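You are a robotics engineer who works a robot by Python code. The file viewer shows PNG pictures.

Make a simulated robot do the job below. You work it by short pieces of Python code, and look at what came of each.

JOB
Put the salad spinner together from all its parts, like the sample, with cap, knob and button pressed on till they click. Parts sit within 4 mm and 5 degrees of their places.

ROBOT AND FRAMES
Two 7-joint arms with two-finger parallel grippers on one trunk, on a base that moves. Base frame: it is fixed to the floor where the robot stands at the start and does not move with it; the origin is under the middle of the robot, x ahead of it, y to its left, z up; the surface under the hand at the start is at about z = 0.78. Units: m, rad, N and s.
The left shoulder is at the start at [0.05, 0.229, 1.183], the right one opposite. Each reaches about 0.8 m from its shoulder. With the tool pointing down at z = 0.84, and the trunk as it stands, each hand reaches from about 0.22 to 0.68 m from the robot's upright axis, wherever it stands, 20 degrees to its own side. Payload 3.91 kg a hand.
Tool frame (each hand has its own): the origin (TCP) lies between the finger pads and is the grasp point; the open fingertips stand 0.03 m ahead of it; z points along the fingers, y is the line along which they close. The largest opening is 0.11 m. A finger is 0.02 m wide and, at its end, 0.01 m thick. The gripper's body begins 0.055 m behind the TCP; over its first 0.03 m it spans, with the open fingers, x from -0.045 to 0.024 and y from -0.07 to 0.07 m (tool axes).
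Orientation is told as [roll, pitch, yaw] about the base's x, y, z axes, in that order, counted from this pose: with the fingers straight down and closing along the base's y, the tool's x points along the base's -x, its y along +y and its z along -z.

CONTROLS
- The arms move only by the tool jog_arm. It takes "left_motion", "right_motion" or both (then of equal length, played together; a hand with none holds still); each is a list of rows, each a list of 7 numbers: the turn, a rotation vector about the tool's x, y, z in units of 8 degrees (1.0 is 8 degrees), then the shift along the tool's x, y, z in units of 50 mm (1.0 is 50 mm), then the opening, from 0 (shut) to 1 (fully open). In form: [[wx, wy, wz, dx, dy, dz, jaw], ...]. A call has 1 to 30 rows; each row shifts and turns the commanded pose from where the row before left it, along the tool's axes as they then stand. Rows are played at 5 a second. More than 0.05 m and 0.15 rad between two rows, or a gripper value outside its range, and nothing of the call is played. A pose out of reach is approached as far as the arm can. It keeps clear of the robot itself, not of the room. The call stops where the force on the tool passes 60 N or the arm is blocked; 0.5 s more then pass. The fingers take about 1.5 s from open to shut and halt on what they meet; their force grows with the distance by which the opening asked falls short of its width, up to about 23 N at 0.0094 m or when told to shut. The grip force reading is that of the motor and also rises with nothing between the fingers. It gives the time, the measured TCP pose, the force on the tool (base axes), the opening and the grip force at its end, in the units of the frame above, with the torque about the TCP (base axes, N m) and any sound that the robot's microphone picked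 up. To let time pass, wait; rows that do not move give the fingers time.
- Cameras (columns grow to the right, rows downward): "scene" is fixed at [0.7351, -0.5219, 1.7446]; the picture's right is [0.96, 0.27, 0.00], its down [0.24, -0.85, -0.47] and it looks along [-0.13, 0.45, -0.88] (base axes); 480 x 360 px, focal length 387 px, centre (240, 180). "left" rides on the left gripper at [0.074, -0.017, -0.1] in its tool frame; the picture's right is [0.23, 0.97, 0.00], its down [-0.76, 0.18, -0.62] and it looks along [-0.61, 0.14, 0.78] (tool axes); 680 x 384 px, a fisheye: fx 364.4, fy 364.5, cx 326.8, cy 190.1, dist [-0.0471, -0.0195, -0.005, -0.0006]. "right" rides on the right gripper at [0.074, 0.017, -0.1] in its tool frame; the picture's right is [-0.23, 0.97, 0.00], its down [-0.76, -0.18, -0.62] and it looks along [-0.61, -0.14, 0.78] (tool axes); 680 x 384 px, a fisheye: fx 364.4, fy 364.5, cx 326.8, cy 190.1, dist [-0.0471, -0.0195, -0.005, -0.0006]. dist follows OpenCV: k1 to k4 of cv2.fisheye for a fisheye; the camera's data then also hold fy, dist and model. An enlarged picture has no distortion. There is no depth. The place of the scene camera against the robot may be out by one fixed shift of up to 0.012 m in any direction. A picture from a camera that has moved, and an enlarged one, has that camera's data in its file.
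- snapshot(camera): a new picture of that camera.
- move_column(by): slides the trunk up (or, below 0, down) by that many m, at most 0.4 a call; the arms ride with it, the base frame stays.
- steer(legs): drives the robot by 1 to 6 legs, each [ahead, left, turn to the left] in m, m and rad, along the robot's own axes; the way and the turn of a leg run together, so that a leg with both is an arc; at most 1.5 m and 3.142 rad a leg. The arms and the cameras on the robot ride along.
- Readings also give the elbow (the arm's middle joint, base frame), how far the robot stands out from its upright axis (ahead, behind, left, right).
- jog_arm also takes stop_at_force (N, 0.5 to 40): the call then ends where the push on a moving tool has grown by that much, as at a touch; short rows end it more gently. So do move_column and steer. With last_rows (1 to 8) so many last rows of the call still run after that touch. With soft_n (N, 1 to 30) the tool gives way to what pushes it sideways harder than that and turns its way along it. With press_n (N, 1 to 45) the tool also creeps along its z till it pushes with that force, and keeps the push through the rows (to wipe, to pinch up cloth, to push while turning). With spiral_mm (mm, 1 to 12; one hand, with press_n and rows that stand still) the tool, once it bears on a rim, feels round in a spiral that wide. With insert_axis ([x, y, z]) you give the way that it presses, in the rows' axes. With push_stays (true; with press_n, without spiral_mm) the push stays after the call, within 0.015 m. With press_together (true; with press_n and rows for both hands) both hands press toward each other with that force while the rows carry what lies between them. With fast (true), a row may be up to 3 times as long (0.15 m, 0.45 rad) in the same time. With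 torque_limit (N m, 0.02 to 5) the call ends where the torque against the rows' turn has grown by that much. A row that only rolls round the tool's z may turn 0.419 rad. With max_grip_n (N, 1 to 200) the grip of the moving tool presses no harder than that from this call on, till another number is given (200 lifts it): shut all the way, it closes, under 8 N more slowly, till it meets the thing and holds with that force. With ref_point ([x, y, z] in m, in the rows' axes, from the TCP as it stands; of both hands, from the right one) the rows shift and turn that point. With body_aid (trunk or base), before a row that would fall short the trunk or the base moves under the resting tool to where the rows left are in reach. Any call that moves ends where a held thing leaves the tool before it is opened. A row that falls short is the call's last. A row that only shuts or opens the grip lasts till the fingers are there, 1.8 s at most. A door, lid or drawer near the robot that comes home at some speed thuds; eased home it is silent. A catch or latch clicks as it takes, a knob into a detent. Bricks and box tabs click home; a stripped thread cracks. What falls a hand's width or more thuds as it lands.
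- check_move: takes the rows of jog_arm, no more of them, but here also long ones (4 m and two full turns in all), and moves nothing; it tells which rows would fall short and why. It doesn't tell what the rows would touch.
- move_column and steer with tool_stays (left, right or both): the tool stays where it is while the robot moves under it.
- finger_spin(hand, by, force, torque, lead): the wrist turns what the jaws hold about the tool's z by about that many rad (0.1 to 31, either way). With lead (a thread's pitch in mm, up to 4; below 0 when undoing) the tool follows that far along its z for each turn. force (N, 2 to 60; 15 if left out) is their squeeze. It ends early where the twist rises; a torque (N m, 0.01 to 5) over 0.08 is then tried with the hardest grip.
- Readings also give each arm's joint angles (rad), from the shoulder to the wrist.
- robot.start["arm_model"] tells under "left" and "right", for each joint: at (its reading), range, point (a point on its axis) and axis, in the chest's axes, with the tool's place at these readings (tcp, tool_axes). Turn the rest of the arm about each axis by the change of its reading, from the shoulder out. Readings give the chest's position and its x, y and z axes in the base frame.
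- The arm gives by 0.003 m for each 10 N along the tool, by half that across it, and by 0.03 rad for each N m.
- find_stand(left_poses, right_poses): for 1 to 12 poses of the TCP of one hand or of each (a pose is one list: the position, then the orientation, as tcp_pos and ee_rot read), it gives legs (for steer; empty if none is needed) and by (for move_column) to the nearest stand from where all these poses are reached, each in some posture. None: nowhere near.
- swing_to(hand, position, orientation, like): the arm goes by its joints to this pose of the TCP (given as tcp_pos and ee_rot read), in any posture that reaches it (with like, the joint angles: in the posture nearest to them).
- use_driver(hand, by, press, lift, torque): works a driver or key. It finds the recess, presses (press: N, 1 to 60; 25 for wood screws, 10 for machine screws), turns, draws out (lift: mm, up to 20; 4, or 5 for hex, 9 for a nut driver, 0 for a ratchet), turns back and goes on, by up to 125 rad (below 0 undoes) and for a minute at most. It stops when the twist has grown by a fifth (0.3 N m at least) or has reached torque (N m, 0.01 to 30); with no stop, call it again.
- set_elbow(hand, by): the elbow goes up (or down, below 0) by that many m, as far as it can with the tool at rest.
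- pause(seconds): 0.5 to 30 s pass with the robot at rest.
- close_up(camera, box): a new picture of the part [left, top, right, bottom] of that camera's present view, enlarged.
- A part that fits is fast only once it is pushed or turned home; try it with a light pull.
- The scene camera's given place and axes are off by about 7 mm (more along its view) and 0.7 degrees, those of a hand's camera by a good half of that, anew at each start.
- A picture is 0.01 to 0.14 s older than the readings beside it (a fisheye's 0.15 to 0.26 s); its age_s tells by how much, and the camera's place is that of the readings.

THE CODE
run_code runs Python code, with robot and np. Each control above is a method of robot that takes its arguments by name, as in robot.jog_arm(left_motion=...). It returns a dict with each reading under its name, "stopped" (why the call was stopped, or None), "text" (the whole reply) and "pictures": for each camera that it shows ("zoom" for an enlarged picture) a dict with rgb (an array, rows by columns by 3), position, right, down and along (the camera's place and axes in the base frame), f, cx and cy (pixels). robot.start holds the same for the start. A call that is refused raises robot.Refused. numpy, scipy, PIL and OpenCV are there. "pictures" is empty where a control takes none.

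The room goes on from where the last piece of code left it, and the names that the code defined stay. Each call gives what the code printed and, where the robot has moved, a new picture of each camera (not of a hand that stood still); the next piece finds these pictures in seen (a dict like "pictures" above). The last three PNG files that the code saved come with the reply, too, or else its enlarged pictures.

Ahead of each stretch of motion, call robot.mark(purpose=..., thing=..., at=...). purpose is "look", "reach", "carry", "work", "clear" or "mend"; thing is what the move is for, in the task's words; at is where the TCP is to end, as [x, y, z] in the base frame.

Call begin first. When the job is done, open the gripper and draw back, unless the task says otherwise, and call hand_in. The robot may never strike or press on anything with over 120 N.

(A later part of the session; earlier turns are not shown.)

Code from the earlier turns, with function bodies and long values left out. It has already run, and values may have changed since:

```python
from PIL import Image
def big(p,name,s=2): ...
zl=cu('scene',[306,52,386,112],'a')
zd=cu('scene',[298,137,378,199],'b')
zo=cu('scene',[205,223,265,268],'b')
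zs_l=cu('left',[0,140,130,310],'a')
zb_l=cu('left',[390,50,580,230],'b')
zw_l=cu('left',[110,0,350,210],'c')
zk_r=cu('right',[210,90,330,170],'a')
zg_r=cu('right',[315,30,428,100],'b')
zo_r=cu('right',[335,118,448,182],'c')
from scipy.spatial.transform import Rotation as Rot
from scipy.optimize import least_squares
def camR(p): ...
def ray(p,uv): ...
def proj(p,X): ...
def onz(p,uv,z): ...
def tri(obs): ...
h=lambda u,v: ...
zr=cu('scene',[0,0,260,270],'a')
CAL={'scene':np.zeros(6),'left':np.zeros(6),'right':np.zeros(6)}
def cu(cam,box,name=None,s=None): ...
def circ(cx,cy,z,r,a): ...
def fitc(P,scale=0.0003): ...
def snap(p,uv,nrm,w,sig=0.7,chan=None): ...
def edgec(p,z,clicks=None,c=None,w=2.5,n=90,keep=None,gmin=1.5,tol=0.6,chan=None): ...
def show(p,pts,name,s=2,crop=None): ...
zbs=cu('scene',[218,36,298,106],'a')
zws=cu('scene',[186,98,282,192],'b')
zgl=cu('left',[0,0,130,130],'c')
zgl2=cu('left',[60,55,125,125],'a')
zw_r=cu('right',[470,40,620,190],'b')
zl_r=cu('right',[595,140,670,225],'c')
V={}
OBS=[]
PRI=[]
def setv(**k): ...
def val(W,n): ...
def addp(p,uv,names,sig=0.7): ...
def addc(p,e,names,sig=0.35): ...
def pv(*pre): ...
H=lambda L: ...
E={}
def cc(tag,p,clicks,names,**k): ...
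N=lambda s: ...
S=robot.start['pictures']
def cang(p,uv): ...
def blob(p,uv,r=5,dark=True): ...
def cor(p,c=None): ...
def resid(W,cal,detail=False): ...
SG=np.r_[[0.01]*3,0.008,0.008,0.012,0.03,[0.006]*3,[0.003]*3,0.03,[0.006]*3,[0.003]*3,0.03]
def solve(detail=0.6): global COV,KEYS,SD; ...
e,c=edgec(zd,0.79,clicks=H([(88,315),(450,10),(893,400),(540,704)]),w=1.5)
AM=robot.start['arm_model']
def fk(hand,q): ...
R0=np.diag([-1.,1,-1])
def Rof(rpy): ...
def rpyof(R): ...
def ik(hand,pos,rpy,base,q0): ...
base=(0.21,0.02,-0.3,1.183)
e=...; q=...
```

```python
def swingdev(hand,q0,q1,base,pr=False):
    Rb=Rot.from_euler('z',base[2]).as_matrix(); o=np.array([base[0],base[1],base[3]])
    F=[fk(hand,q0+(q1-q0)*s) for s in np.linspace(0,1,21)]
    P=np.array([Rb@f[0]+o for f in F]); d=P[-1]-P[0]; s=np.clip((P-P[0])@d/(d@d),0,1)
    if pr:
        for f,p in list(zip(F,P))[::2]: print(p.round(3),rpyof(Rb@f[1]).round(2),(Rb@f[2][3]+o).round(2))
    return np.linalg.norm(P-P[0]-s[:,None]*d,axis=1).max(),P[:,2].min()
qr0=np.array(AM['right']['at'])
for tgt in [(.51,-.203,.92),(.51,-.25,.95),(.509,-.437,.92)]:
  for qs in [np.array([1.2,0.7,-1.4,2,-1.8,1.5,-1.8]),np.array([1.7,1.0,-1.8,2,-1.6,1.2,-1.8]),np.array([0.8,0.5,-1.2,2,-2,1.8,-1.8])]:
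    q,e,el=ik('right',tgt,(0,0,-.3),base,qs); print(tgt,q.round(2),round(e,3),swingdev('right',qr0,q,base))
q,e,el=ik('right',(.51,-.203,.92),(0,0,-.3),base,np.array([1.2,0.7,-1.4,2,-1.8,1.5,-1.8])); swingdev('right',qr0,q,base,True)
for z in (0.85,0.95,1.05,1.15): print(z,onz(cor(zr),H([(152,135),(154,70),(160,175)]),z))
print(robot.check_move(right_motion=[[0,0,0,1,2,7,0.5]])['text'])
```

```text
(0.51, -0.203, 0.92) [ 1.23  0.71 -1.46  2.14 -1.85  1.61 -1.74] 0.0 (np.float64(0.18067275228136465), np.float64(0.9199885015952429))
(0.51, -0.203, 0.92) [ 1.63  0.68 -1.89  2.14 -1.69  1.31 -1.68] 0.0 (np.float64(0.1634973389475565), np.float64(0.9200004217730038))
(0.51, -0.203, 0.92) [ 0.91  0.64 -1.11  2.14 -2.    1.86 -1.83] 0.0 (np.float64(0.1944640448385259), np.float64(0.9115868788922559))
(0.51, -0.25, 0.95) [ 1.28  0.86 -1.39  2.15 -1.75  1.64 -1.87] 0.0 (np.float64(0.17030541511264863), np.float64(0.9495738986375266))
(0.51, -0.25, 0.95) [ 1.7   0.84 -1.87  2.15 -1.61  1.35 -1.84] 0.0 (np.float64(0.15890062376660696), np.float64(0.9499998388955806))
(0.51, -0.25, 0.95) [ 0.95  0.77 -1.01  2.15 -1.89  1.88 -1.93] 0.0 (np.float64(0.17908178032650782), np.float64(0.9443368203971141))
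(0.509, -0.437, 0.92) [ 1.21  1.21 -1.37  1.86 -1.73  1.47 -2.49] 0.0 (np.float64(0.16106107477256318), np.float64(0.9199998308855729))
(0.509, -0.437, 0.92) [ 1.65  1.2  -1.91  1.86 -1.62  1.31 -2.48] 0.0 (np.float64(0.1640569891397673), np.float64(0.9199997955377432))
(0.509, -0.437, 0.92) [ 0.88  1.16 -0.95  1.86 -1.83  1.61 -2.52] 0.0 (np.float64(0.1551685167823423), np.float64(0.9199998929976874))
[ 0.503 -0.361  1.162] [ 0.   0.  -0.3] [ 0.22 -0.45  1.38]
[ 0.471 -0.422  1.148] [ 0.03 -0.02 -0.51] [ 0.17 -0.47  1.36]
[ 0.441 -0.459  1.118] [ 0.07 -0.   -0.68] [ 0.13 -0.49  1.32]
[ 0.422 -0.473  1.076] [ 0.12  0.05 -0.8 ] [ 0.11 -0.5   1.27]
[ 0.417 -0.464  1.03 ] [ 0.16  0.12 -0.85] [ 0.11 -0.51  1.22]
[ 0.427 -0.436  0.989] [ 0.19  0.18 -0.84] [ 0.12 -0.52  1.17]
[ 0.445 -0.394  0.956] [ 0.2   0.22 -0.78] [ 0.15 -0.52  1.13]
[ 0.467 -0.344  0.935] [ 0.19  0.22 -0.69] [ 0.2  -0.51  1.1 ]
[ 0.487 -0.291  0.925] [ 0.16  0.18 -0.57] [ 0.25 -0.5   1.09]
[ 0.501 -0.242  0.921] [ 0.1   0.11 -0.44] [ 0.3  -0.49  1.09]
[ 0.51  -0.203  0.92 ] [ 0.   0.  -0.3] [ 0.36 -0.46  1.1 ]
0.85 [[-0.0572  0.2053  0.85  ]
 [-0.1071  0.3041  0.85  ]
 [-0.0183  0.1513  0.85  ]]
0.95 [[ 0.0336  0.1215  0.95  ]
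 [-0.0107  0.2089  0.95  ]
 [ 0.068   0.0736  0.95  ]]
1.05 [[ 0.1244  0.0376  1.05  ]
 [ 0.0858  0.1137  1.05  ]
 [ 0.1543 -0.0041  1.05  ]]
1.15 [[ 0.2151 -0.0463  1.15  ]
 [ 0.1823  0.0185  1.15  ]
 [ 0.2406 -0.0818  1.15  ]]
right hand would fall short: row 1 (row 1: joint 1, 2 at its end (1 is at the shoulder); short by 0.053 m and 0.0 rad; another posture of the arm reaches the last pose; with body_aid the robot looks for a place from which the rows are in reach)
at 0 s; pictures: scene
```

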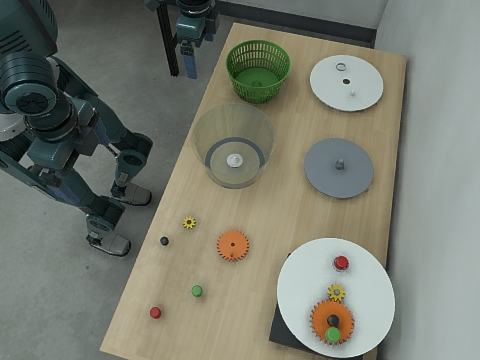

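```python
fl0a=cu('left',[140,72,215,147],'a')
fl0b=cu('left',[425,130,500,205],'b')
fr0a=cu('right',[160,140,235,215]); fr0b=cu('right',[435,85,510,160])
Image.fromarray(np.hstack([fr0a['rgb'],fr0b['rgb']])).save('c.png')
def pose(r,hand): return np.array(r[hand+'_tcp_pos']),Rof(r[hand+'_ee_rot'])
for hand,ps in (('left',(fl0a,fl0b)),('right',(fr0a,fr0b))):
    P,R=pose(robot.start,hand)
    for p,s in zip(ps,(-1,1)): print(hand,proj(cor(p),[P+R@[x,s*0.055,0.03] for x in(0.01,-0.01)]).round(1).tolist())
```

```text
left [[519.1, 171.1], [521.4, 489.3]]
left [[275.2, 123.0], [129.4, 392.7]]
right [[368.0, 129.2], [504.2, 384.5]]
right [[127.3, 180.3], [129.6, 486.0]]
at 0 s; pictures: a.png, b.png, c.png
```

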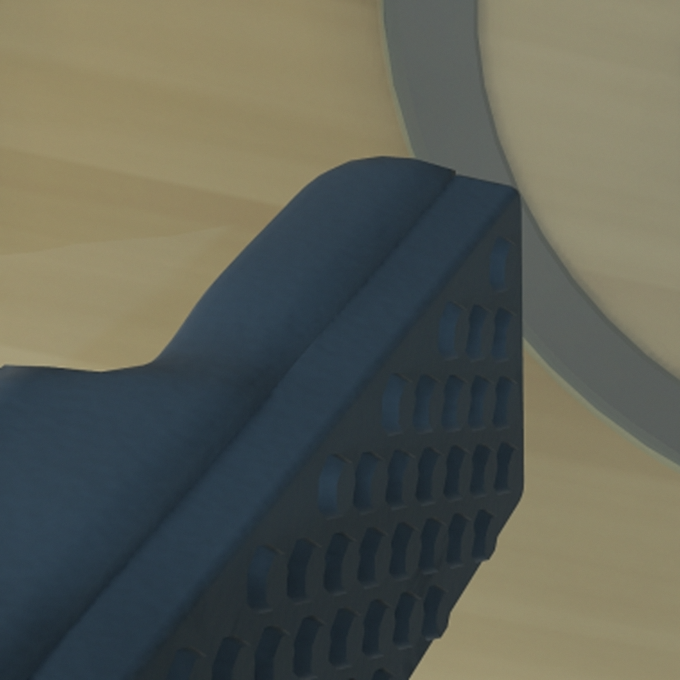

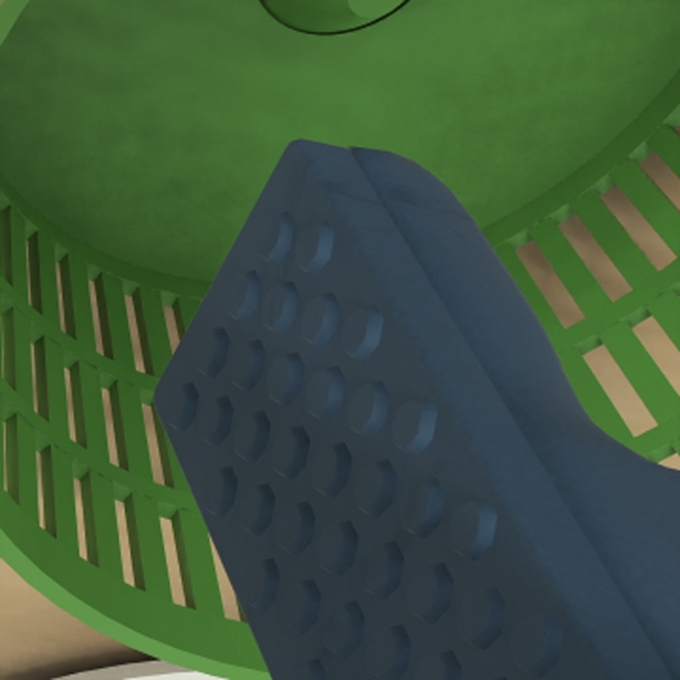

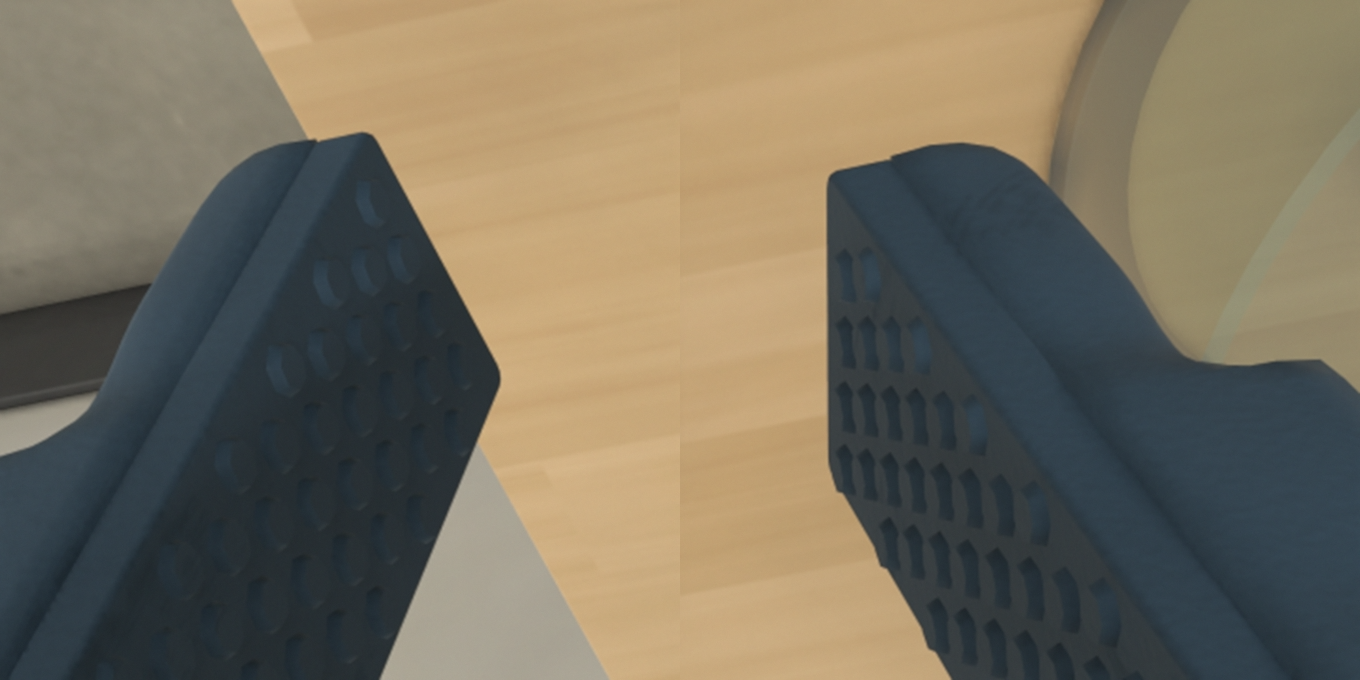

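```python
setv(fw=0.0095,ft=0.03,fo=0.0)
def addfinger(r,hand,p,s,sx,uv,sig=2.0):
    P,R=pose(r,hand); g=r[hand+'_finger_gap']; p=dict(p); p['stop']=None
    addp(p,uv,[ (lambda W,i=i:(P+R@[sx*W['fw'],s*(g/2+W['fo']),W['ft']])[i]) for i in range(3)],sig)
for hand,p,s,a,b in [('left',fl0a,-1,(521,187),(523,490)),('left',fl0b,1,(293,138),(152,400)),('right',fr0a,-1,(371,131),(502,380)),('right',fr0b,1,(148,173),(149,470))]:
    addfinger(robot.start,hand,p,s,1,a); addfinger(robot.start,hand,p,s,-1,b)
PRI.append(lambda W:(W['ft']-0.03)/0.0007); PRI.append(lambda W:W['fo']/0.0004)
def newstop(name,pics):
    if f'n{name}_0' not in V:
        for i in range(6):
            V[f'n{name}_{i}']=0.0; PRI.append(lambda W,i=i:W[f'n{name}_{i}']/(0.0012 if i<3 else 0.0005))
    for p in pics: p['stop']=name
newstop('L0',[zs_l,zb_l,zw_l,zgl,zgl2]); newstop('R0',[zk_r,zg_r,zo_r,zw_r,zl_r])
solve(1.0); pv('b','f','tz')

LAST=robot.start
CMD={hd:[*pose(robot.start,hd),1.0] for hd in('left','right')}
for hd in CMD: CMD[hd][1]=Rof([0,0,0])
def rows_from(hand,poses):
    P,R,_=CMD[hand]; rows=[]
    for p,Rn,j in poses:
        rows.append([*(Rot.from_matrix(R.T@Rn).as_rotvec()/np.radians(8)),*(R.T@(p-P)/0.05),float(np.clip(j,0,1))]); P,R=p,Rn
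    return [[float(x) for x in r] for r in rows]
def plan(hand,wps,step=0.04,blend=0.05,rstep=0.12,ease=True):
    """wps: (pos, rpy or None, gap in m or None); rounded corners, eased ends"""
    P,R,j=CMD[hand]; K=[np.r_[P,rpyof(R),j]]
    for p,e,g in wps: K.append(np.r_[p,K[-1][3:6] if e is None else e,K[-1][6] if g is None else g/0.11])
    K=np.array(K); D=[K[0]]
    def line(a,b): return [a+(b-a)*t for t in np.linspace(0,1,30)[1:]]
    for i in range(1,len(K)-1):
        l0=np.linalg.norm(K[i,:3]-K[i-1,:3])+1e-9; l1=np.linalg.norm(K[i+1,:3]-K[i,:3])+1e-9
        a=K[i]+(K[i-1]-K[i])*min(0.5,blend/l0); b=K[i]+(K[i+1]-K[i])*min(0.5,blend/l1)
        D+=line(D[-1],a); D+=[(1-t)**2*a+2*t*(1-t)*K[i]+t*t*b for t in np.linspace(0,1,30)[1:]]
    D+=line(D[-1],K[-1]); D=np.array(D); d=np.diff(D,axis=0)
    s=np.r_[0,np.cumsum(np.maximum(np.linalg.norm(d[:,:3],axis=1)/step,np.linalg.norm(d[:,3:6],axis=1)/rstep)+1e-9)]
    for n in range(1,80):
        w=np.array([min(1,(i+1)/2.5,(n-i)/3.0) for i in range(n)]) if ease else np.ones(n)
        if w.sum()>=s[-1]-1e-4: break
    t=np.cumsum(w)/w.sum()*s[-1]; X=np.stack([np.interp(t,s,D[:,k]) for k in range(7)],1)
    return [(x[:3],Rof(x[3:6]),x[6]) for x in X]
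def rep(r,hand):
    print(hand,'t',r['t'],'pos',r[hand+'_tcp_pos'],'rot',r[hand+'_ee_rot'],'F',r[hand+'_wrist_force'],'T',r[hand+'_torque'],'gap',r[hand+'_finger_gap'],'grip',r[hand+'_grip_force'],'stopped',r['stopped'],'| cmd',CMD[hand][0])
    ex={k:v for k,v in r.items() if k not in robot.start}
    if ex: print('   ',ex)
def play(hand,poses,check=True,**kw):
    global LAST
    rows=rows_from(hand,poses); assert len(rows)<=30,len(rows)
    if check:
        t=robot.check_move(**{hand+'_motion':rows})['text']
        if 'would fall short' in t: print(t); raise RuntimeError('short')
    r=robot.jog_arm(**{hand+'_motion':rows},**kw); LAST=r
    CMD[hand]=[np.array(poses[-1][0]),poses[-1][1],poses[-1][2]]
    if r['stopped'] or 'press_n' in kw or 'soft_n' in kw: CMD[hand][:2]=pose(r,hand)
    rep(r,hand); return r
def go(hand,wps,step=0.04,blend=0.05,rstep=0.12,ease=True,**kw): return play(hand,plan(hand,wps,step,blend,rstep,ease),**kw)
def grip(hand,g,n=1,**kw): return play(hand,[(CMD[hand][0],CMD[hand][1],g/0.11)]*n,check=False,**kw)
def mark(purpose,thing,at): robot.mark(purpose=purpose,thing=thing,at=[round(float(x),4) for x in at])
sl=0.225; up=np.array([0,np.sin(sl),np.cos(sl)])
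rim=np.array([V['bk_x'],V['bk_y']+(V['bk_r']+V['bk_ri'])/2,V['bk_z']]); print(rim)
G=rim+0.016*up
mark('reach','basket',G)
r=go('left',[(G+0.13*up,(-sl,0,0),0.04),(G+0.045*up,None,None)])
print(r['text'])
```

```text
p right R0 ['bw_x', 'bw_y', 'bw_zt'] 2 rms px 1.34
p left None [] 2 rms px 1.16
p left None [] 2 rms px 1.59
p left None [] 2 rms px 1.21
p right None [] 2 rms px 1.60
scene [-1.7  2.   4.  -0.6 16.3 14.8  2.6] +- [1.  1.  1.1 1.4 1.3 3.6 3.2]
left [-4.7  1.2 -1.1 -1.5 -0.5  1.5  0. ] +- [1.4 1.4 0.9 0.2 0.5 1.  0.5]
right [ 2.9  2.3  2.4  1.5  1.3 -2.5 -0.1] +- [1.4 1.4 0.9 0.2 0.5 1.  0.5]
chi2 88.66951189118289 it 1
{'bw_x': (0.573, 0.8), 'bw_y': (0.0063, 0.5), 'bw_zr': (0.9032, 1.3), 'bw_ro': (0.1106, 0.2), 'bw_ri': (0.107, 0.2), 'bw_zp': (0.7891, 1.4), 'bw_rp': (0.0221, 0.1), 'bw_zf': (0.7788, 1.4), 'bw_rf': (0.0696, 0.2), 'bw_zt': (0.8034, 1.5), 'bk_x': (0.5627, 0.9), 'bk_y': (0.2965, 1.0), 'bk_z': (0.8751, 1.3), 'bk_r': (0.096, 0.2), 'bk_zc': (0.7982, 1.5), 'bt_x': (0.5085, 0.9), 'bt_y': (-0.4366, 0.9), 'bt_z': (0.7977, 1.7), 'tz': (0.7783, 1.5), 'bk_rb': (0.0741, 0.5), 'bw_rb': (0.0852, 0.4), 'bk_ri': (0.0928, 0.2), 'fw': (0.0096, 0.1), 'ft': (0.0299, 0.7), 'fo': (0.0002, 0.3)}
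[0.5627 0.3909 0.8751]
left t 3.0 pos [0.5612, 0.4062, 0.9363] rot [-0.225, 0.002, -0.001] F [-0.9, 0.6, -0.2] T [0.01, 0.01, 0.0] gap 0.0388 grip 0.1 stopped None | cmd [0.5627 0.4045 0.9346]
    {"left joints allow a turn about the tool's z of": [2.967, -2.967]}
t: 3.0
left_tcp_pos: [0.5612, 0.4062, 0.9363]
left_ee_rot: [-0.225, 0.002, -0.001]
left_wrist_force: [-0.9, 0.6, -0.2]
left_torque: [0.01, 0.01, 0.0]
left_finger_gap: 0.0388
left_grip_force: 0.1
left_joint angles: [1.353, 0.864, -1.372, 0.955, 1.663, -1.501, 0.065]
left_elbow: [0.2593, 0.4537, 1.1385]
right_tcp_pos: [0.3929, -0.2778, 1.1622]
right_ee_rot: [0.0, -0.002, -0.001]
right_wrist_force: [0.7, -0.5, 0.0]
right_torque: [0.03, 0.02, 0.01]
right_finger_gap: 0.1102
right_grip_force: 0.1
right_joint angles: [-0.363, 2.335, 0.574, 1.911, -0.876, 1.419, -2.496]
right_elbow: [0.1436, -0.4441, 1.3858]
left joints allow a turn about the tool's z of: [2.967, -2.967]
trunk travel left (down, up): [-0.403, 0.1]
robot x, y, heading: [0.0013, -0.004, 0.001]
stands out: [0.607, 0.295, 0.515, 0.52]
chest position: [0.001, 0.0003, 1.1822]
chest axes: [[1.0, 0.0, -0.0001], [0.0, 1.0, 0.0], [0.0001, 0.0, 1.0]]
at 3 s; pictures: scene, left
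```

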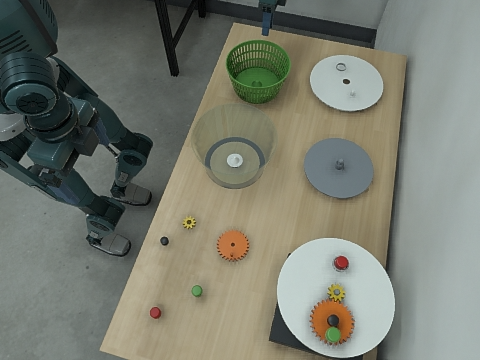

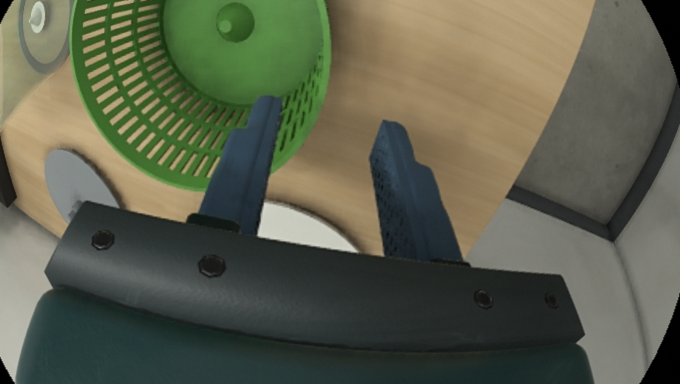

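```python
rs=robot.snapshot(camera='left'); print(rs['text']); print(list(rs))
def mount(hand):
    P,R=pose(robot.start,hand); p=robot.start['pictures'][hand]; return R.T@(p['position']-P),R.T@camR(p)
MT={hd:mount(hd) for hd in('left','right')}
def toolof(p):
    t,M=MT[p['cam']]; R=camR(p)@M.T; return p['position']-R@t,R
b1=cu('left',[65,0,340,200],'a')
P,R=toolof(b1); print(P,rpyof(R))
pp=r['pictures'].get('left'); 
if pp: pp['cam']='left'; print(toolof(pp)[0])
d1=cu('left',[38,140,128,230],'b')
w1=cu('left',[0,0,90,90],'c')
```

```text
taken
['stopped', 'text', 'taken', 'pictures']
[0.5606 0.4054 0.9366] [-0.2243  0.0029 -0.0002]
at 3 s; pictures: a.png, b.png, c.png
```

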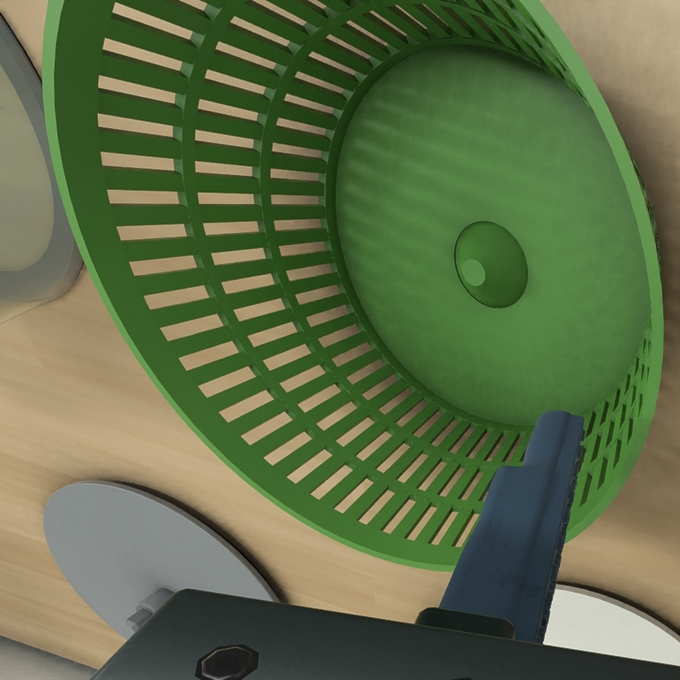

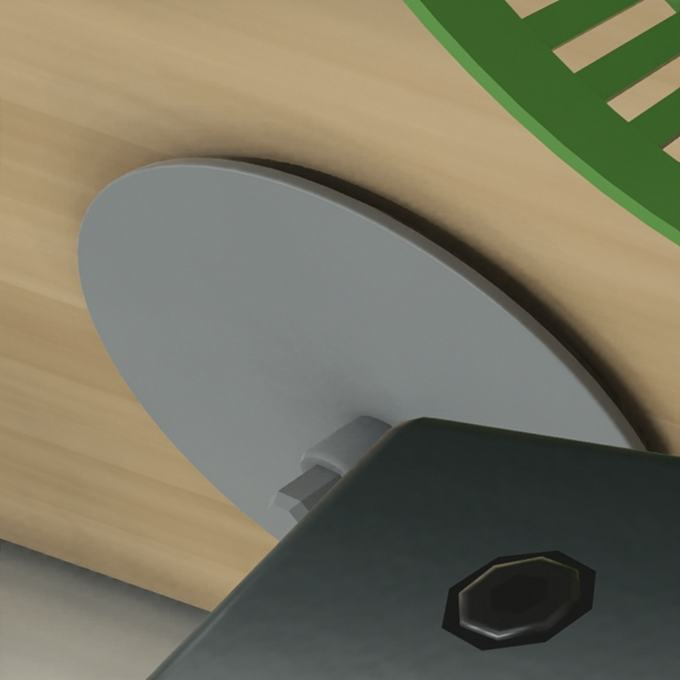

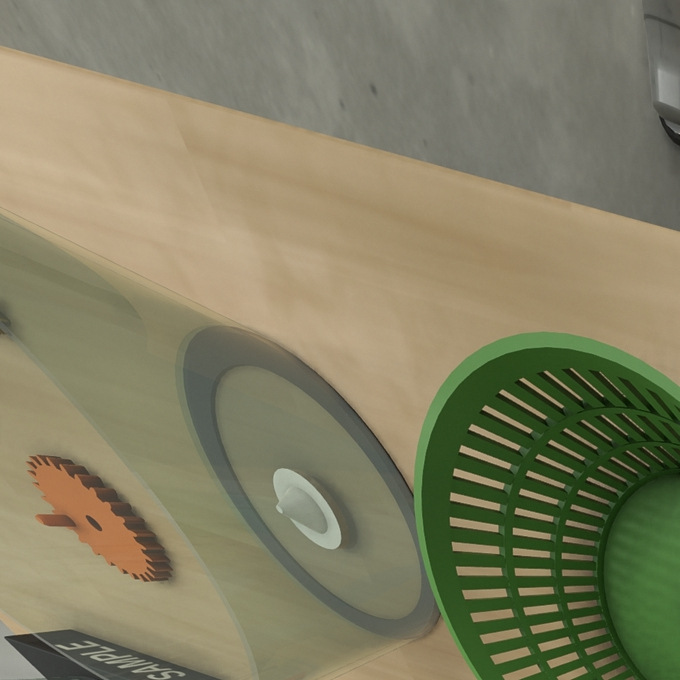

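```python
newstop('L1',[b1,d1,w1])
def ca(tag,p,names,**k):
    v=[val(V,n) for n in names]; e,c=edgec(p,v[2],c=(v[0],v[1],v[3]),**k); addc(p,e,names); E[tag]=e; print(tag,len(e),c)
cc('bk1',b1,[(43,90),(150,362),(440,571),(663,290),(545,0)],('bk_x','bk_y','bk_z','bk_r'))
addp(b1,(473.5,273),('bk_x','bk_y','bk_zc'))
cc('bwp1',w1,[(273,482),(284,468),(342,535),(332,549),(318,492)],('bw_x','bw_y','bw_zp','bw_rp'))
cc('bwf1',w1,[(215,400),(245,366),(403,585),(375,620),(270,540),(350,460)],('bw_x','bw_y','bw_zf','bw_rf'))
addp(w1,(94,523),N('g'))
setv(dc_x=0.856,dc_y=0.064,dc_z=0.79,dc_r=0.096)
cc('dc_s',zd,H([(88,315),(450,10),(893,400),(540,704)]),('dc_x','dc_y','dc_z','dc_r'),w=1.5,keep=lambda u,v:v<150+0.15*u)
cc('dc_1',d1,[(78,250),(100,340),(170,444),(270,535),(190,166),(400,232),(600,404)],('dc_x','dc_y','dc_z','dc_r'),keep=lambda u,v:(u<275)&(v>195),n=150)
solve(0.8); pv('b','dc','tz')
```

```text
bk1 26 [0.5593 0.2981 0.0921]
bwp1 85 [0.5713 0.0107 0.0216]
bwf1 20 [0.5737 0.0006 0.0656]
dc_s 45 [0.856  0.0631 0.0956]
dc_1 38 [0.8467 0.0705 0.0936]
c right R0 ['bw_x', 'bw_y', 'bw_zp', 'bw_rp'] 90 rms px 0.98
c scene None ['bw_x', 'bw_y', 'bw_zf', 'bw_rf'] 89 rms px 1.07
c left L0 ['bw_x', 'bw_y', 'bw_zf', 'bw_rf'] 88 rms px 1.62
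c right R0 ['bw_x', 'bw_y', 'bw_zf', 'bw_rf'] 77 rms px 1.04
c scene None ['bk_x', 'bk_y', 'bk_z', 'bk_r'] 87 rms px 0.88
p right R0 ['bw_x', 'bw_y', 'bw_zt'] 2 rms px 1.37
p left L0 ['bk_x', 'bk_y', 'bk_zc'] 2 rms px 1.11
p scene None ['g_x', 'g_y', 'g_z'] 2 rms px 0.93
p left L0 ['g_x', 'g_y', 'g_z'] 2 rms px 1.30
p scene None ['sh_x', 'sh_y', 'sh_z'] 2 rms px 1.12
p left L0 ['sh_x', 'sh_y', 'sh_z'] 2 rms px 1.72
p left None [] 2 rms px 0.96
p left None [] 2 rms px 2.32
p left None [] 2 rms px 0.87
p left None [] 2 rms px 2.17
p right None [] 2 rms px 1.78
p right None [] 2 rms px 1.36
p right None [] 2 rms px 1.11
p right None [] 2 rms px 1.34
p left L1 ['bk_x', 'bk_y', 'bk_zc'] 2 rms px 0.96
c left L1 ['bw_x', 'bw_y', 'bw_zp', 'bw_rp'] 85 rms px 1.43
c left L1 ['bw_x', 'bw_y', 'bw_zf', 'bw_rf'] 20 rms px 4.12
p left L1 ['g_x', 'g_y', 'g_z'] 2 rms px 2.08
scene [-2.7  4.2  6.5 -5.3 15.3 23.1 -1. ] +- [0.9 0.9 0.8 1.2 1.2 3.4 3.1]
left [-3.  -0.  -0.3 -1.3  0.4 -0.7  0.7] +- [1.  1.  0.8 0.2 0.4 0.9 0.5]
right [ 1.5 -0.1  2.2  2.   1.6 -4.4  0.4] +- [1.4 1.3 0.9 0.2 0.5 1.  0.5]
chi2 2042.3356299434154 it 2
{'bw_x': (0.5711, 0.6), 'bw_y': (0.004, 0.3), 'bw_zr': (0.905, 1.0), 'bw_ro': (0.1099, 0.1), 'bw_ri': (0.1064, 0.1), 'bw_zp': (0.7904, 1.0), 'bw_rp': (0.022, 0.0), 'bw_zf': (0.7825, 1.0), 'bw_rf': (0.0685, 0.1), 'bw_zt': (0.8056, 1.1), 'bk_x': (0.5616, 0.6), 'bk_y': (0.2951, 0.4), 'bk_z': (0.8736, 1.0), 'bk_r': (0.0962, 0.1), 'bk_zc': (0.7974, 1.1), 'bt_x': (0.5063, 0.8), 'bt_y': (-0.4355, 0.7), 'bt_z': (0.8016, 1.4), 'tz': (0.7782, 1.2), 'bk_rb': (0.0744, 0.5), 'bw_rb': (0.0836, 0.3), 'bk_ri': (0.0931, 0.1), 'dc_x': (0.8531, 0.8), 'dc_y': (0.0614, 0.5), 'dc_z': (0.7898, 1.1), 'dc_r': (0.0952, 0.2)}
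at 3 s; pictures: none, as the robot has not moved
```

```python
def cres(q,d,v):
    P=np.atleast_2d(onz(q,d,v[2])); a=np.arctan2(P[:,1]-v[1],P[:,0]-v[0])
    uv=proj(q,circ(*v,a)); t=proj(q,circ(*v,a+1e-3))-uv; t/=np.linalg.norm(t,axis=1)[:,None]
    return (d-uv)[:,0]*t[:,1]-(d-uv)[:,1]*t[:,0]
def edgec(p,z,clicks=None,c=None,w=2.5,n=90,keep=None,gmin=1.5,tol=0.7,chan=None,arc=None):
    q=cor(p)
    if c is None: c,_=fitc(onz(q,clicks,z),1)
    c=np.array(c,float)
    a=np.linspace(0,2*np.pi,n,endpoint=False) if arc is None else np.radians(np.linspace(arc[0],arc[1],n))
    for ww in (w,min(w,3),min(w,1.5)):
        uv=proj(q,circ(c[0],c[1],z,c[2],a)); t=proj(q,circ(c[0],c[1],z,c[2],a+1e-3))-uv
        t/=np.linalg.norm(t,axis=1)[:,None]; nr=np.c_[t[:,1],-t[:,0]]
        e,ok,g=snap(p,uv,nr,ww,chan=chan); ok&=g>gmin
        if keep: ok&=keep(e[:,0],e[:,1])
        e=e[ok]; c0=c.copy()
        f=lambda x:cres(q,e,(c0[0]+x[0]*1e-3,c0[1]+x[1]*1e-3,z,c0[2]+x[2]*1e-3))
        x=least_squares(f,np.zeros(3),loss='soft_l1',f_scale=0.5).x; s=least_squares(f,x,loss='cauchy',f_scale=0.3); c=c0+s.x*1e-3
    return e[np.abs(s.fun)<tol],c
def drop(*pics):
    OBS[:]=[o for o in OBS if not any(o[1] is p for p in pics)]
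def curve(p,names,n=90): return proj(cor(p),circ(*[val(V,k) for k in names],np.linspace(0,6.283,n)))
drop(b1,w1,d1)
addp(b1,(473.5,273),('bk_x','bk_y','bk_zc'));addp(w1,(94,523),N('g'))
PRI.append(lambda W:(W['dc_z']-W['tz']-0.01)/0.005)
solve(1.5)
gr=lambda im:im[...,1]-im[...,0]
ca('bk1',b1,('bk_x','bk_y','bk_z','bk_r'),w=5,chan=gr)
ca('bwp1',w1,('bw_x','bw_y','bw_zp','bw_rp'),w=3)
ca('bwf1',w1,('bw_x','bw_y','bw_zf','bw_rf'),w=3)
ca('dc_1',d1,('dc_x','dc_y','dc_z','dc_r'),keep=lambda u,v:(u<275)&(v>195),n=150,w=6)
solve(1.0); pv('b','dc','tz')
show(b1,[E['bk1'],curve(b1,('bk_x','bk_y','bk_z','bk_ri'))],'a',1)
```

```text
p right None [] 2 rms px 1.62
scene [-1.8  1.7  3.3 -1.2 15.6 15.1  3.7] +- [1.  1.  0.9 1.3 1.2 3.5 3.2]
left [-4.8 -1.  -1.8 -1.1 -0.5  1.1  0.1] +- [1.3 1.1 0.8 0.2 0.5 0.9 0.5]
right [ 3.   2.4  2.2  1.5  1.3 -2.8 -0.1] +- [1.4 1.3 0.9 0.2 0.5 1.  0.5]
chi2 109.30993036947726 it 1
bk1 61 [0.5608 0.296  0.0941]
bwp1 84 [0.5719 0.0075 0.0218]
bwf1 74 [0.5719 0.0072 0.0684]
dc_1 37 [0.8526 0.0644 0.0951]
p right R0 ['bw_x', 'bw_y', 'bw_zt'] 2 rms px 1.37
p left None [] 2 rms px 1.16
p left None [] 2 rms px 1.53
p left None [] 2 rms px 1.24
p right None [] 2 rms px 1.04
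p right None [] 2 rms px 1.52
p right None [] 2 rms px 1.08
scene [-2.5  2.7  4.7 -2.9 15.4 17.   3.2] +- [0.9 0.9 0.8 1.2 1.2 3.4 3.2]
left [-3.6 -1.7 -1.7 -1.  -0.1  0.6  0.3] +- [1.  1.  0.8 0.2 0.4 0.9 0.5]
right [ 2.8  1.1  2.1  1.7  1.5 -3.2 -0. ] +- [1.4 1.3 0.9 0.2 0.5 1.  0.5]
chi2 183.54065030009346 it 1
{'bw_x': (0.5717, 0.6), 'bw_y': (0.0052, 0.3), 'bw_zr': (0.904, 1.0), 'bw_ro': (0.1101, 0.1), 'bw_ri': (0.1066, 0.1), 'bw_zp': (0.7902, 1.0), 'bw_rp': (0.022, 0.0), 'bw_zf': (0.78, 1.0), 'bw_rf': (0.0693, 0.1), 'bw_zt': (0.8044, 1.1), 'bk_x': (0.5615, 0.6), 'bk_y': (0.2947, 0.4), 'bk_z': (0.8752, 1.0), 'bk_r': (0.0957, 0.1), 'bk_zc': (0.7986, 1.1), 'bt_x': (0.5072, 0.8), 'bt_y': (-0.4361, 0.7), 'bt_z': (0.7997, 1.4), 'tz': (0.779, 1.2), 'bk_rb': (0.074, 0.5), 'bw_rb': (0.0847, 0.3), 'bk_ri': (0.0925, 0.1), 'dc_x': (0.8539, 0.8), 'dc_y': (0.0624, 0.5), 'dc_z': (0.7896, 1.1), 'dc_r': (0.0954, 0.2)}
at 3 s; pictures: a.png
```

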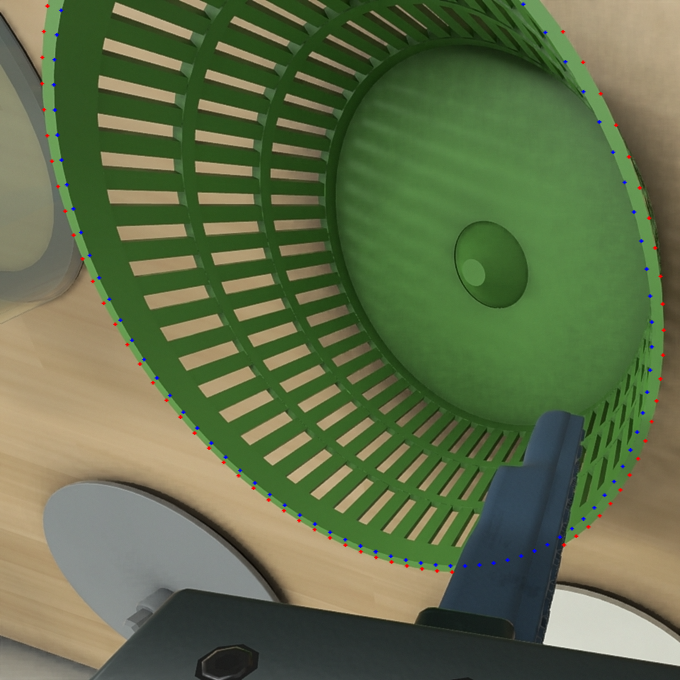

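```python
def sync(hand,r=None,rot=False):
    P,R=pose(r or LAST,hand); CMD[hand][0]=P
    if rot: CMD[hand][1]=R
sync('left')
rim=np.array([V['bk_x'],V['bk_y']+(V['bk_r']+V['bk_ri'])/2-0.0003,V['bk_z']])
G=rim+0.015*up
mark('reach','basket',G)
r=go('left',[(G,None,0.02)],step=0.02)
r=grip('left',0)
```

```text
left t 4.5 pos [0.5627, 0.3912, 0.8881] rot [-0.225, 0.002, -0.001] F [0.1, -0.7, -0.3] T [0.04, -0.04, -0.02] gap 0.0216 grip 0.1 stopped None | cmd [0.5615 0.3918 0.8899]
    {"left joints allow a turn about the tool's z of": [2.967, -2.967]}
left t 5.2 pos [0.5627, 0.3911, 0.888] rot [-0.224, 0.002, 0.001] F [0.2, -0.1, 0.6] T [0.0, 0.07, 0.04] gap 0.0023 grip 22.8 stopped None | cmd [0.5615 0.3918 0.8899]
    {'left_mean force': [0.28, 0.04, -0.15], 'right_mean force': [0.04, -0.05, 0.05], "left joints allow a turn about the tool's z of": [2.967, -2.967]}
at 5 s; pictures: scene, left
```

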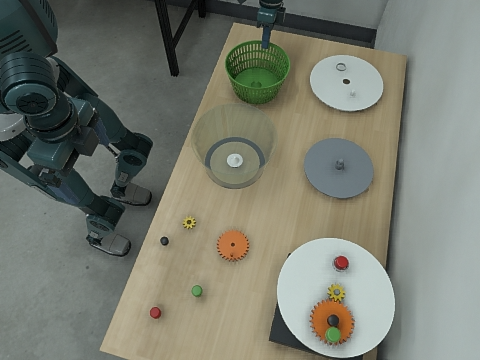

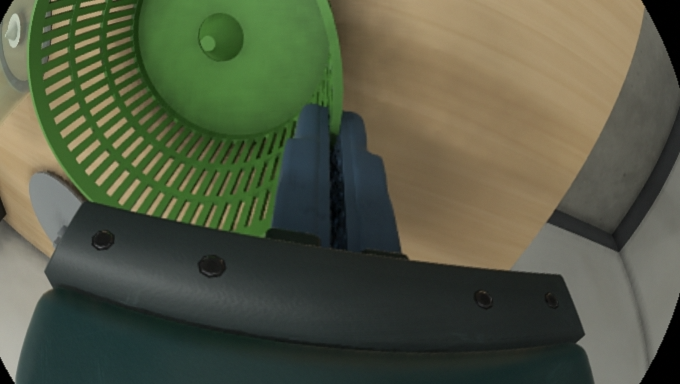

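```python
CMD['left'][0]=np.array([0.5630,0.3901,0.8882])
b2=cu('left',[130,0,370,200])
big(b2,'a',1)
G=CMD['left'][0].copy()
SEAT=G+[V['bw_x']-V['bk_x'],V['bw_y']-V['bk_y'],V['bw_zp']-V['tz']]
print(SEAT)
mark('carry','basket',SEAT)
r=go('left',[(G+[0,0,0.165],None,None),(SEAT+[0,0,0.16],None,None),(SEAT+[0,0,0.05],None,None)],blend=0.07)
b3=cu('left',[130,0,370,200],'b')
s3=cu('scene',[186,80,286,192],'c')
```

```text
[0.5731 0.1006 0.8994]
left t 8.8 pos [0.5729, 0.1005, 0.9486] rot [-0.222, 0.002, -0.001] F [-0.4, 0.1, -1.9] T [0.12, 0.0, -0.01] gap 0.0021 grip 22.7 stopped None | cmd [0.5731 0.1006 0.9494]
    {"left joints allow a turn about the tool's z of": [3.665, -2.269]}
at 9 s; pictures: scene, left, a.png, b.png, c.png
```

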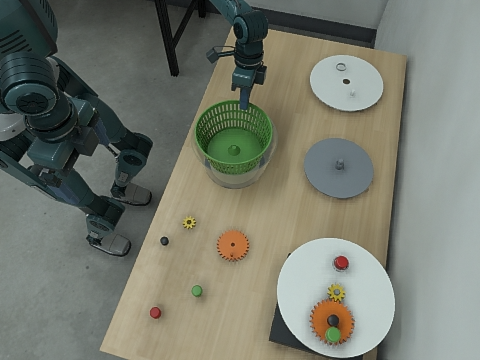

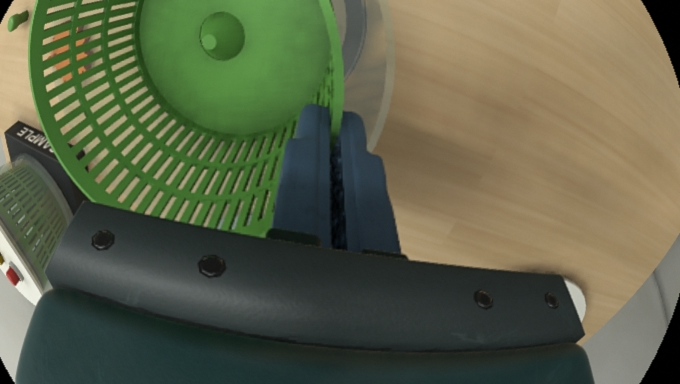

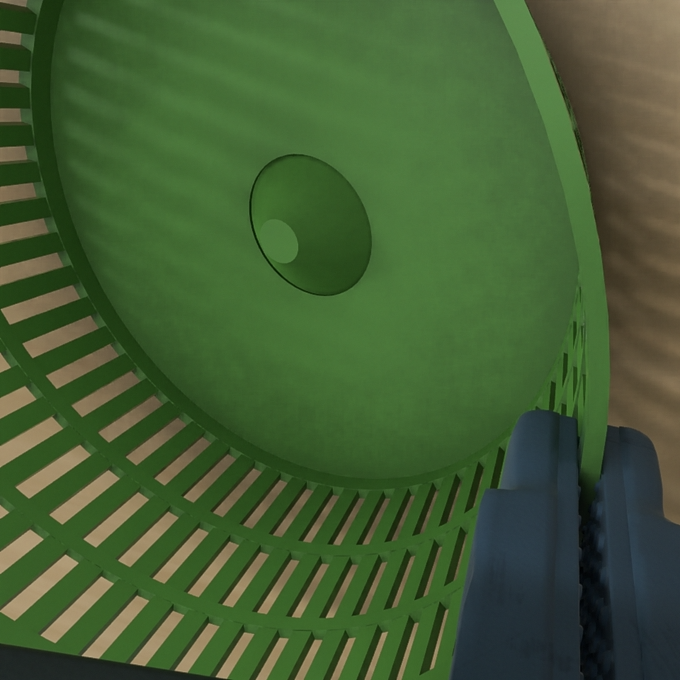

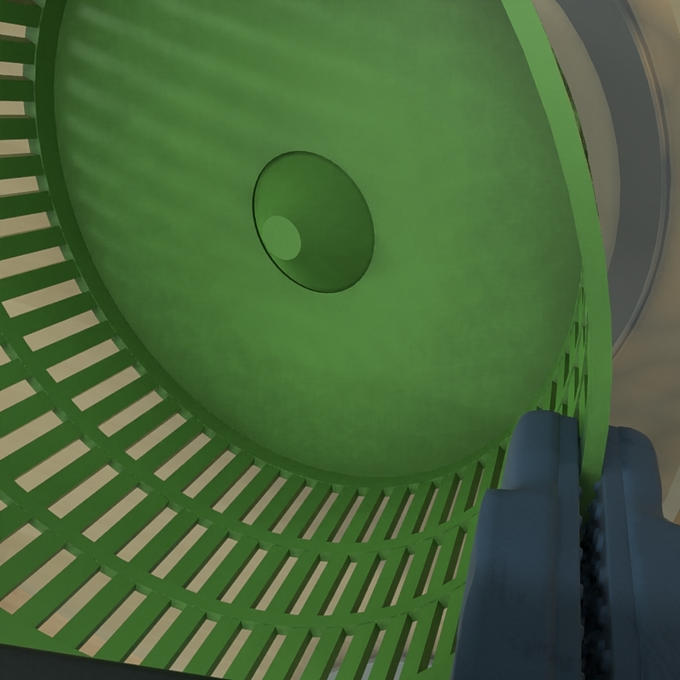

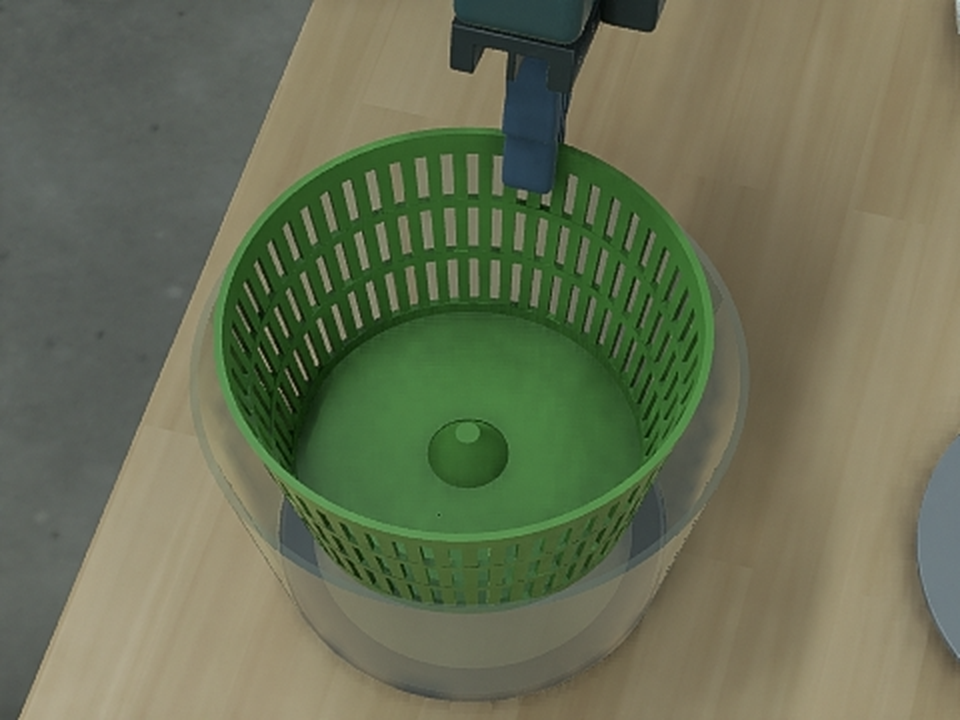

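```python
b4=cu('left',[300,0,440,160])
newstop('L2',[b3,b4])
ca('bwf2',b4,('bw_x','bw_y','bw_zf','bw_rf'),w=8,arc=(60,130),n=30)
ca('bwro2',b4,('bw_x','bw_y','bw_zr','bw_ro'),w=10,arc=(80,130),n=30,gmin=0.5)
show(b4,[E['bwf2'],E['bwro2']],'a',1)
solve(1.7)
X,e=tri([(cor(b3),(282,238)),(cor(s3),h(467,432))]); print('cone top',X,e,'bowl',V['bw_x'],V['bw_y'],'seat z of cone top',V['bw_zp']+V['bk_zc']-V['tz'])
e,c=edgec(s3,X[2]+V['bk_z']-V['bk_zc'],clicks=H([(215,330),(465,127),(714,335),(465,541)]),chan=gr); print('rim',c,X[2]+V['bk_z']-V['bk_zc'])
print(toolof(b3)[0])
P,R=toolof(b3); q=cor(dict(b3,stop=None))
for uv in [(605,470),(661,490),(678,528)]:
    d=ray(q,uv)[0]@R; o=(q['position']-P)@R; print(uv,o+d*(0.008-o[0])/d[0])
```

```text
bwf2 17 [0.5728 0.0037 0.0706]
bwro2 22 [0.5728 0.0046 0.1111]
scene [-2.3  2.6  4.4 -2.6 15.4 16.7  3.6] +- [0.9 0.9 0.8 1.2 1.2 3.4 3.1]
left [-3.4 -1.  -1.5 -1.1 -0.1  0.7  0.2] +- [0.9 0.9 0.8 0.2 0.4 0.9 0.5]
right [ 2.6  1.2  2.1  1.7  1.4 -3.1  0. ] +- [1.4 1.3 0.9 0.2 0.5 1.  0.5]
chi2 202.12996738405184 it 1
cone top [0.5706 0.0043 0.8587] [0.1348 0.1348] bowl 0.571863361307841 0.005268158547494841 seat z of cone top 0.8100960579242931
rim [0.5705 0.0034 0.0959] 0.9352906861428474
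[0.5735 0.1004 0.9492]
(605, 470) [0.008  0.003  0.0164]
(661, 490) [0.008  0.0123 0.0137]
(678, 528) [0.008  0.0141 0.0032]
at 9 s; pictures: a.png
```

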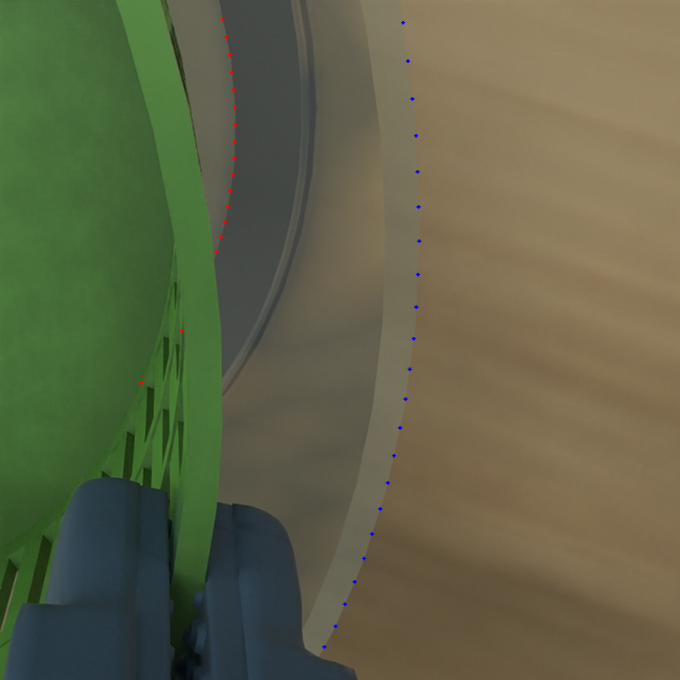

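```python
def about(hand,pt,newpt,rv):
    P,R,_=CMD[hand]; Q=Rot.from_rotvec(rv).as_matrix()
    return np.array(newpt)+Q@(P-np.array(pt)),rpyof(Q@R)
hub=np.array([0.5706,0.0044,0.8587-0.012])
Pn,en=about('left',hub,[V['bw_x'],V['bw_y'],0.8101-0.012+0.0055],[0.033,0,0]); print(Pn,en)
mark('carry','basket',Pn)
r=go('left',[(Pn,en,None)],step=0.006,stop_at_force=3)
b5=cu('left',[280,40,440,200],'a')
```

```text
[0.5744 0.098  0.9094] [-0.192  0.     0.   ]
left t 11.2 pos [0.5754, 0.0983, 0.9089] rot [-0.195, -0.001, 0.0] F [0.3, -0.2, -1.6] T [0.08, 0.01, -0.01] gap 0.0021 grip 22.8 stopped None | cmd [0.5744 0.098  0.9094]
    {"left joints allow a turn about the tool's z of": [3.665, -2.269]}
at 11 s; pictures: scene, left, a.png
```

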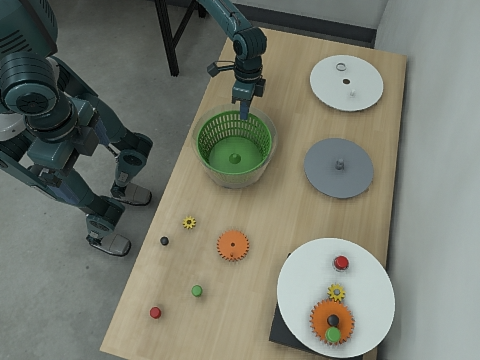

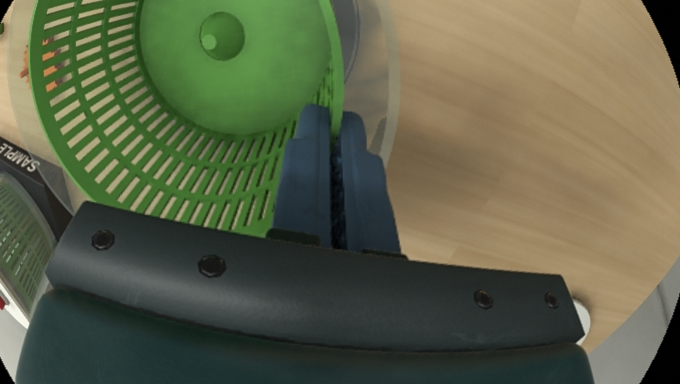

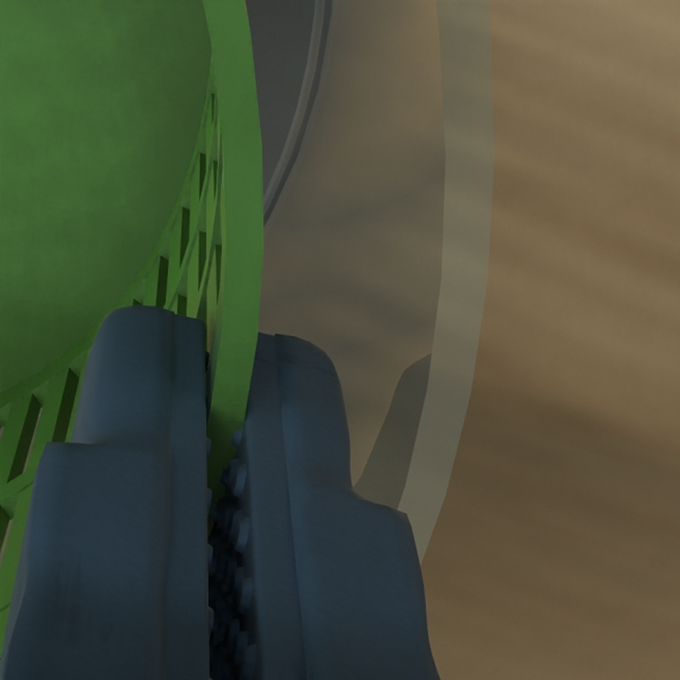

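```python
P=CMD['left'][0].copy()
mark('clear','basket',[0.54,0.165,1.0])
r=grip('left',0.0085,n=2)
r=go('left',[(P+0.035*up,None,0.0085),(P+0.075*up,None,0.02),([0.54,0.165,1.0],(0,0,0.1),0.05)],step=0.025,blend=0.03)
s4=cu('scene',[186,98,282,192],'a')
b6=cu('left',[0,0,230,200],'b')
```

```text
left t 11.9 pos [0.5747, 0.0977, 0.9099] rot [-0.192, -0.002, 0.0] F [0.1, -0.4, 0.1] T [-0.03, 0.0, 0.01] gap 0.0087 grip 0.2 stopped None | cmd [0.5744 0.098  0.9094]
    {'left_mean force': [-0.12, 0.28, -0.61], 'right_mean force': [0.07, 0.26, 0.25], "left joints allow a turn about the tool's z of": [3.665, -2.269]}
left t 14.0 pos [0.5402, 0.166, 1.0006] rot [-0.002, 0.0, 0.102] F [-0.3, 0.4, 0.2] T [0.0, -0.02, -0.02] gap 0.0498 grip 0.0 stopped None | cmd [0.54  0.165 1.   ]
    {"left joints allow a turn about the tool's z of": [3.84, -1.92]}
at 14 s; pictures: scene, left, a.png, b.png
```

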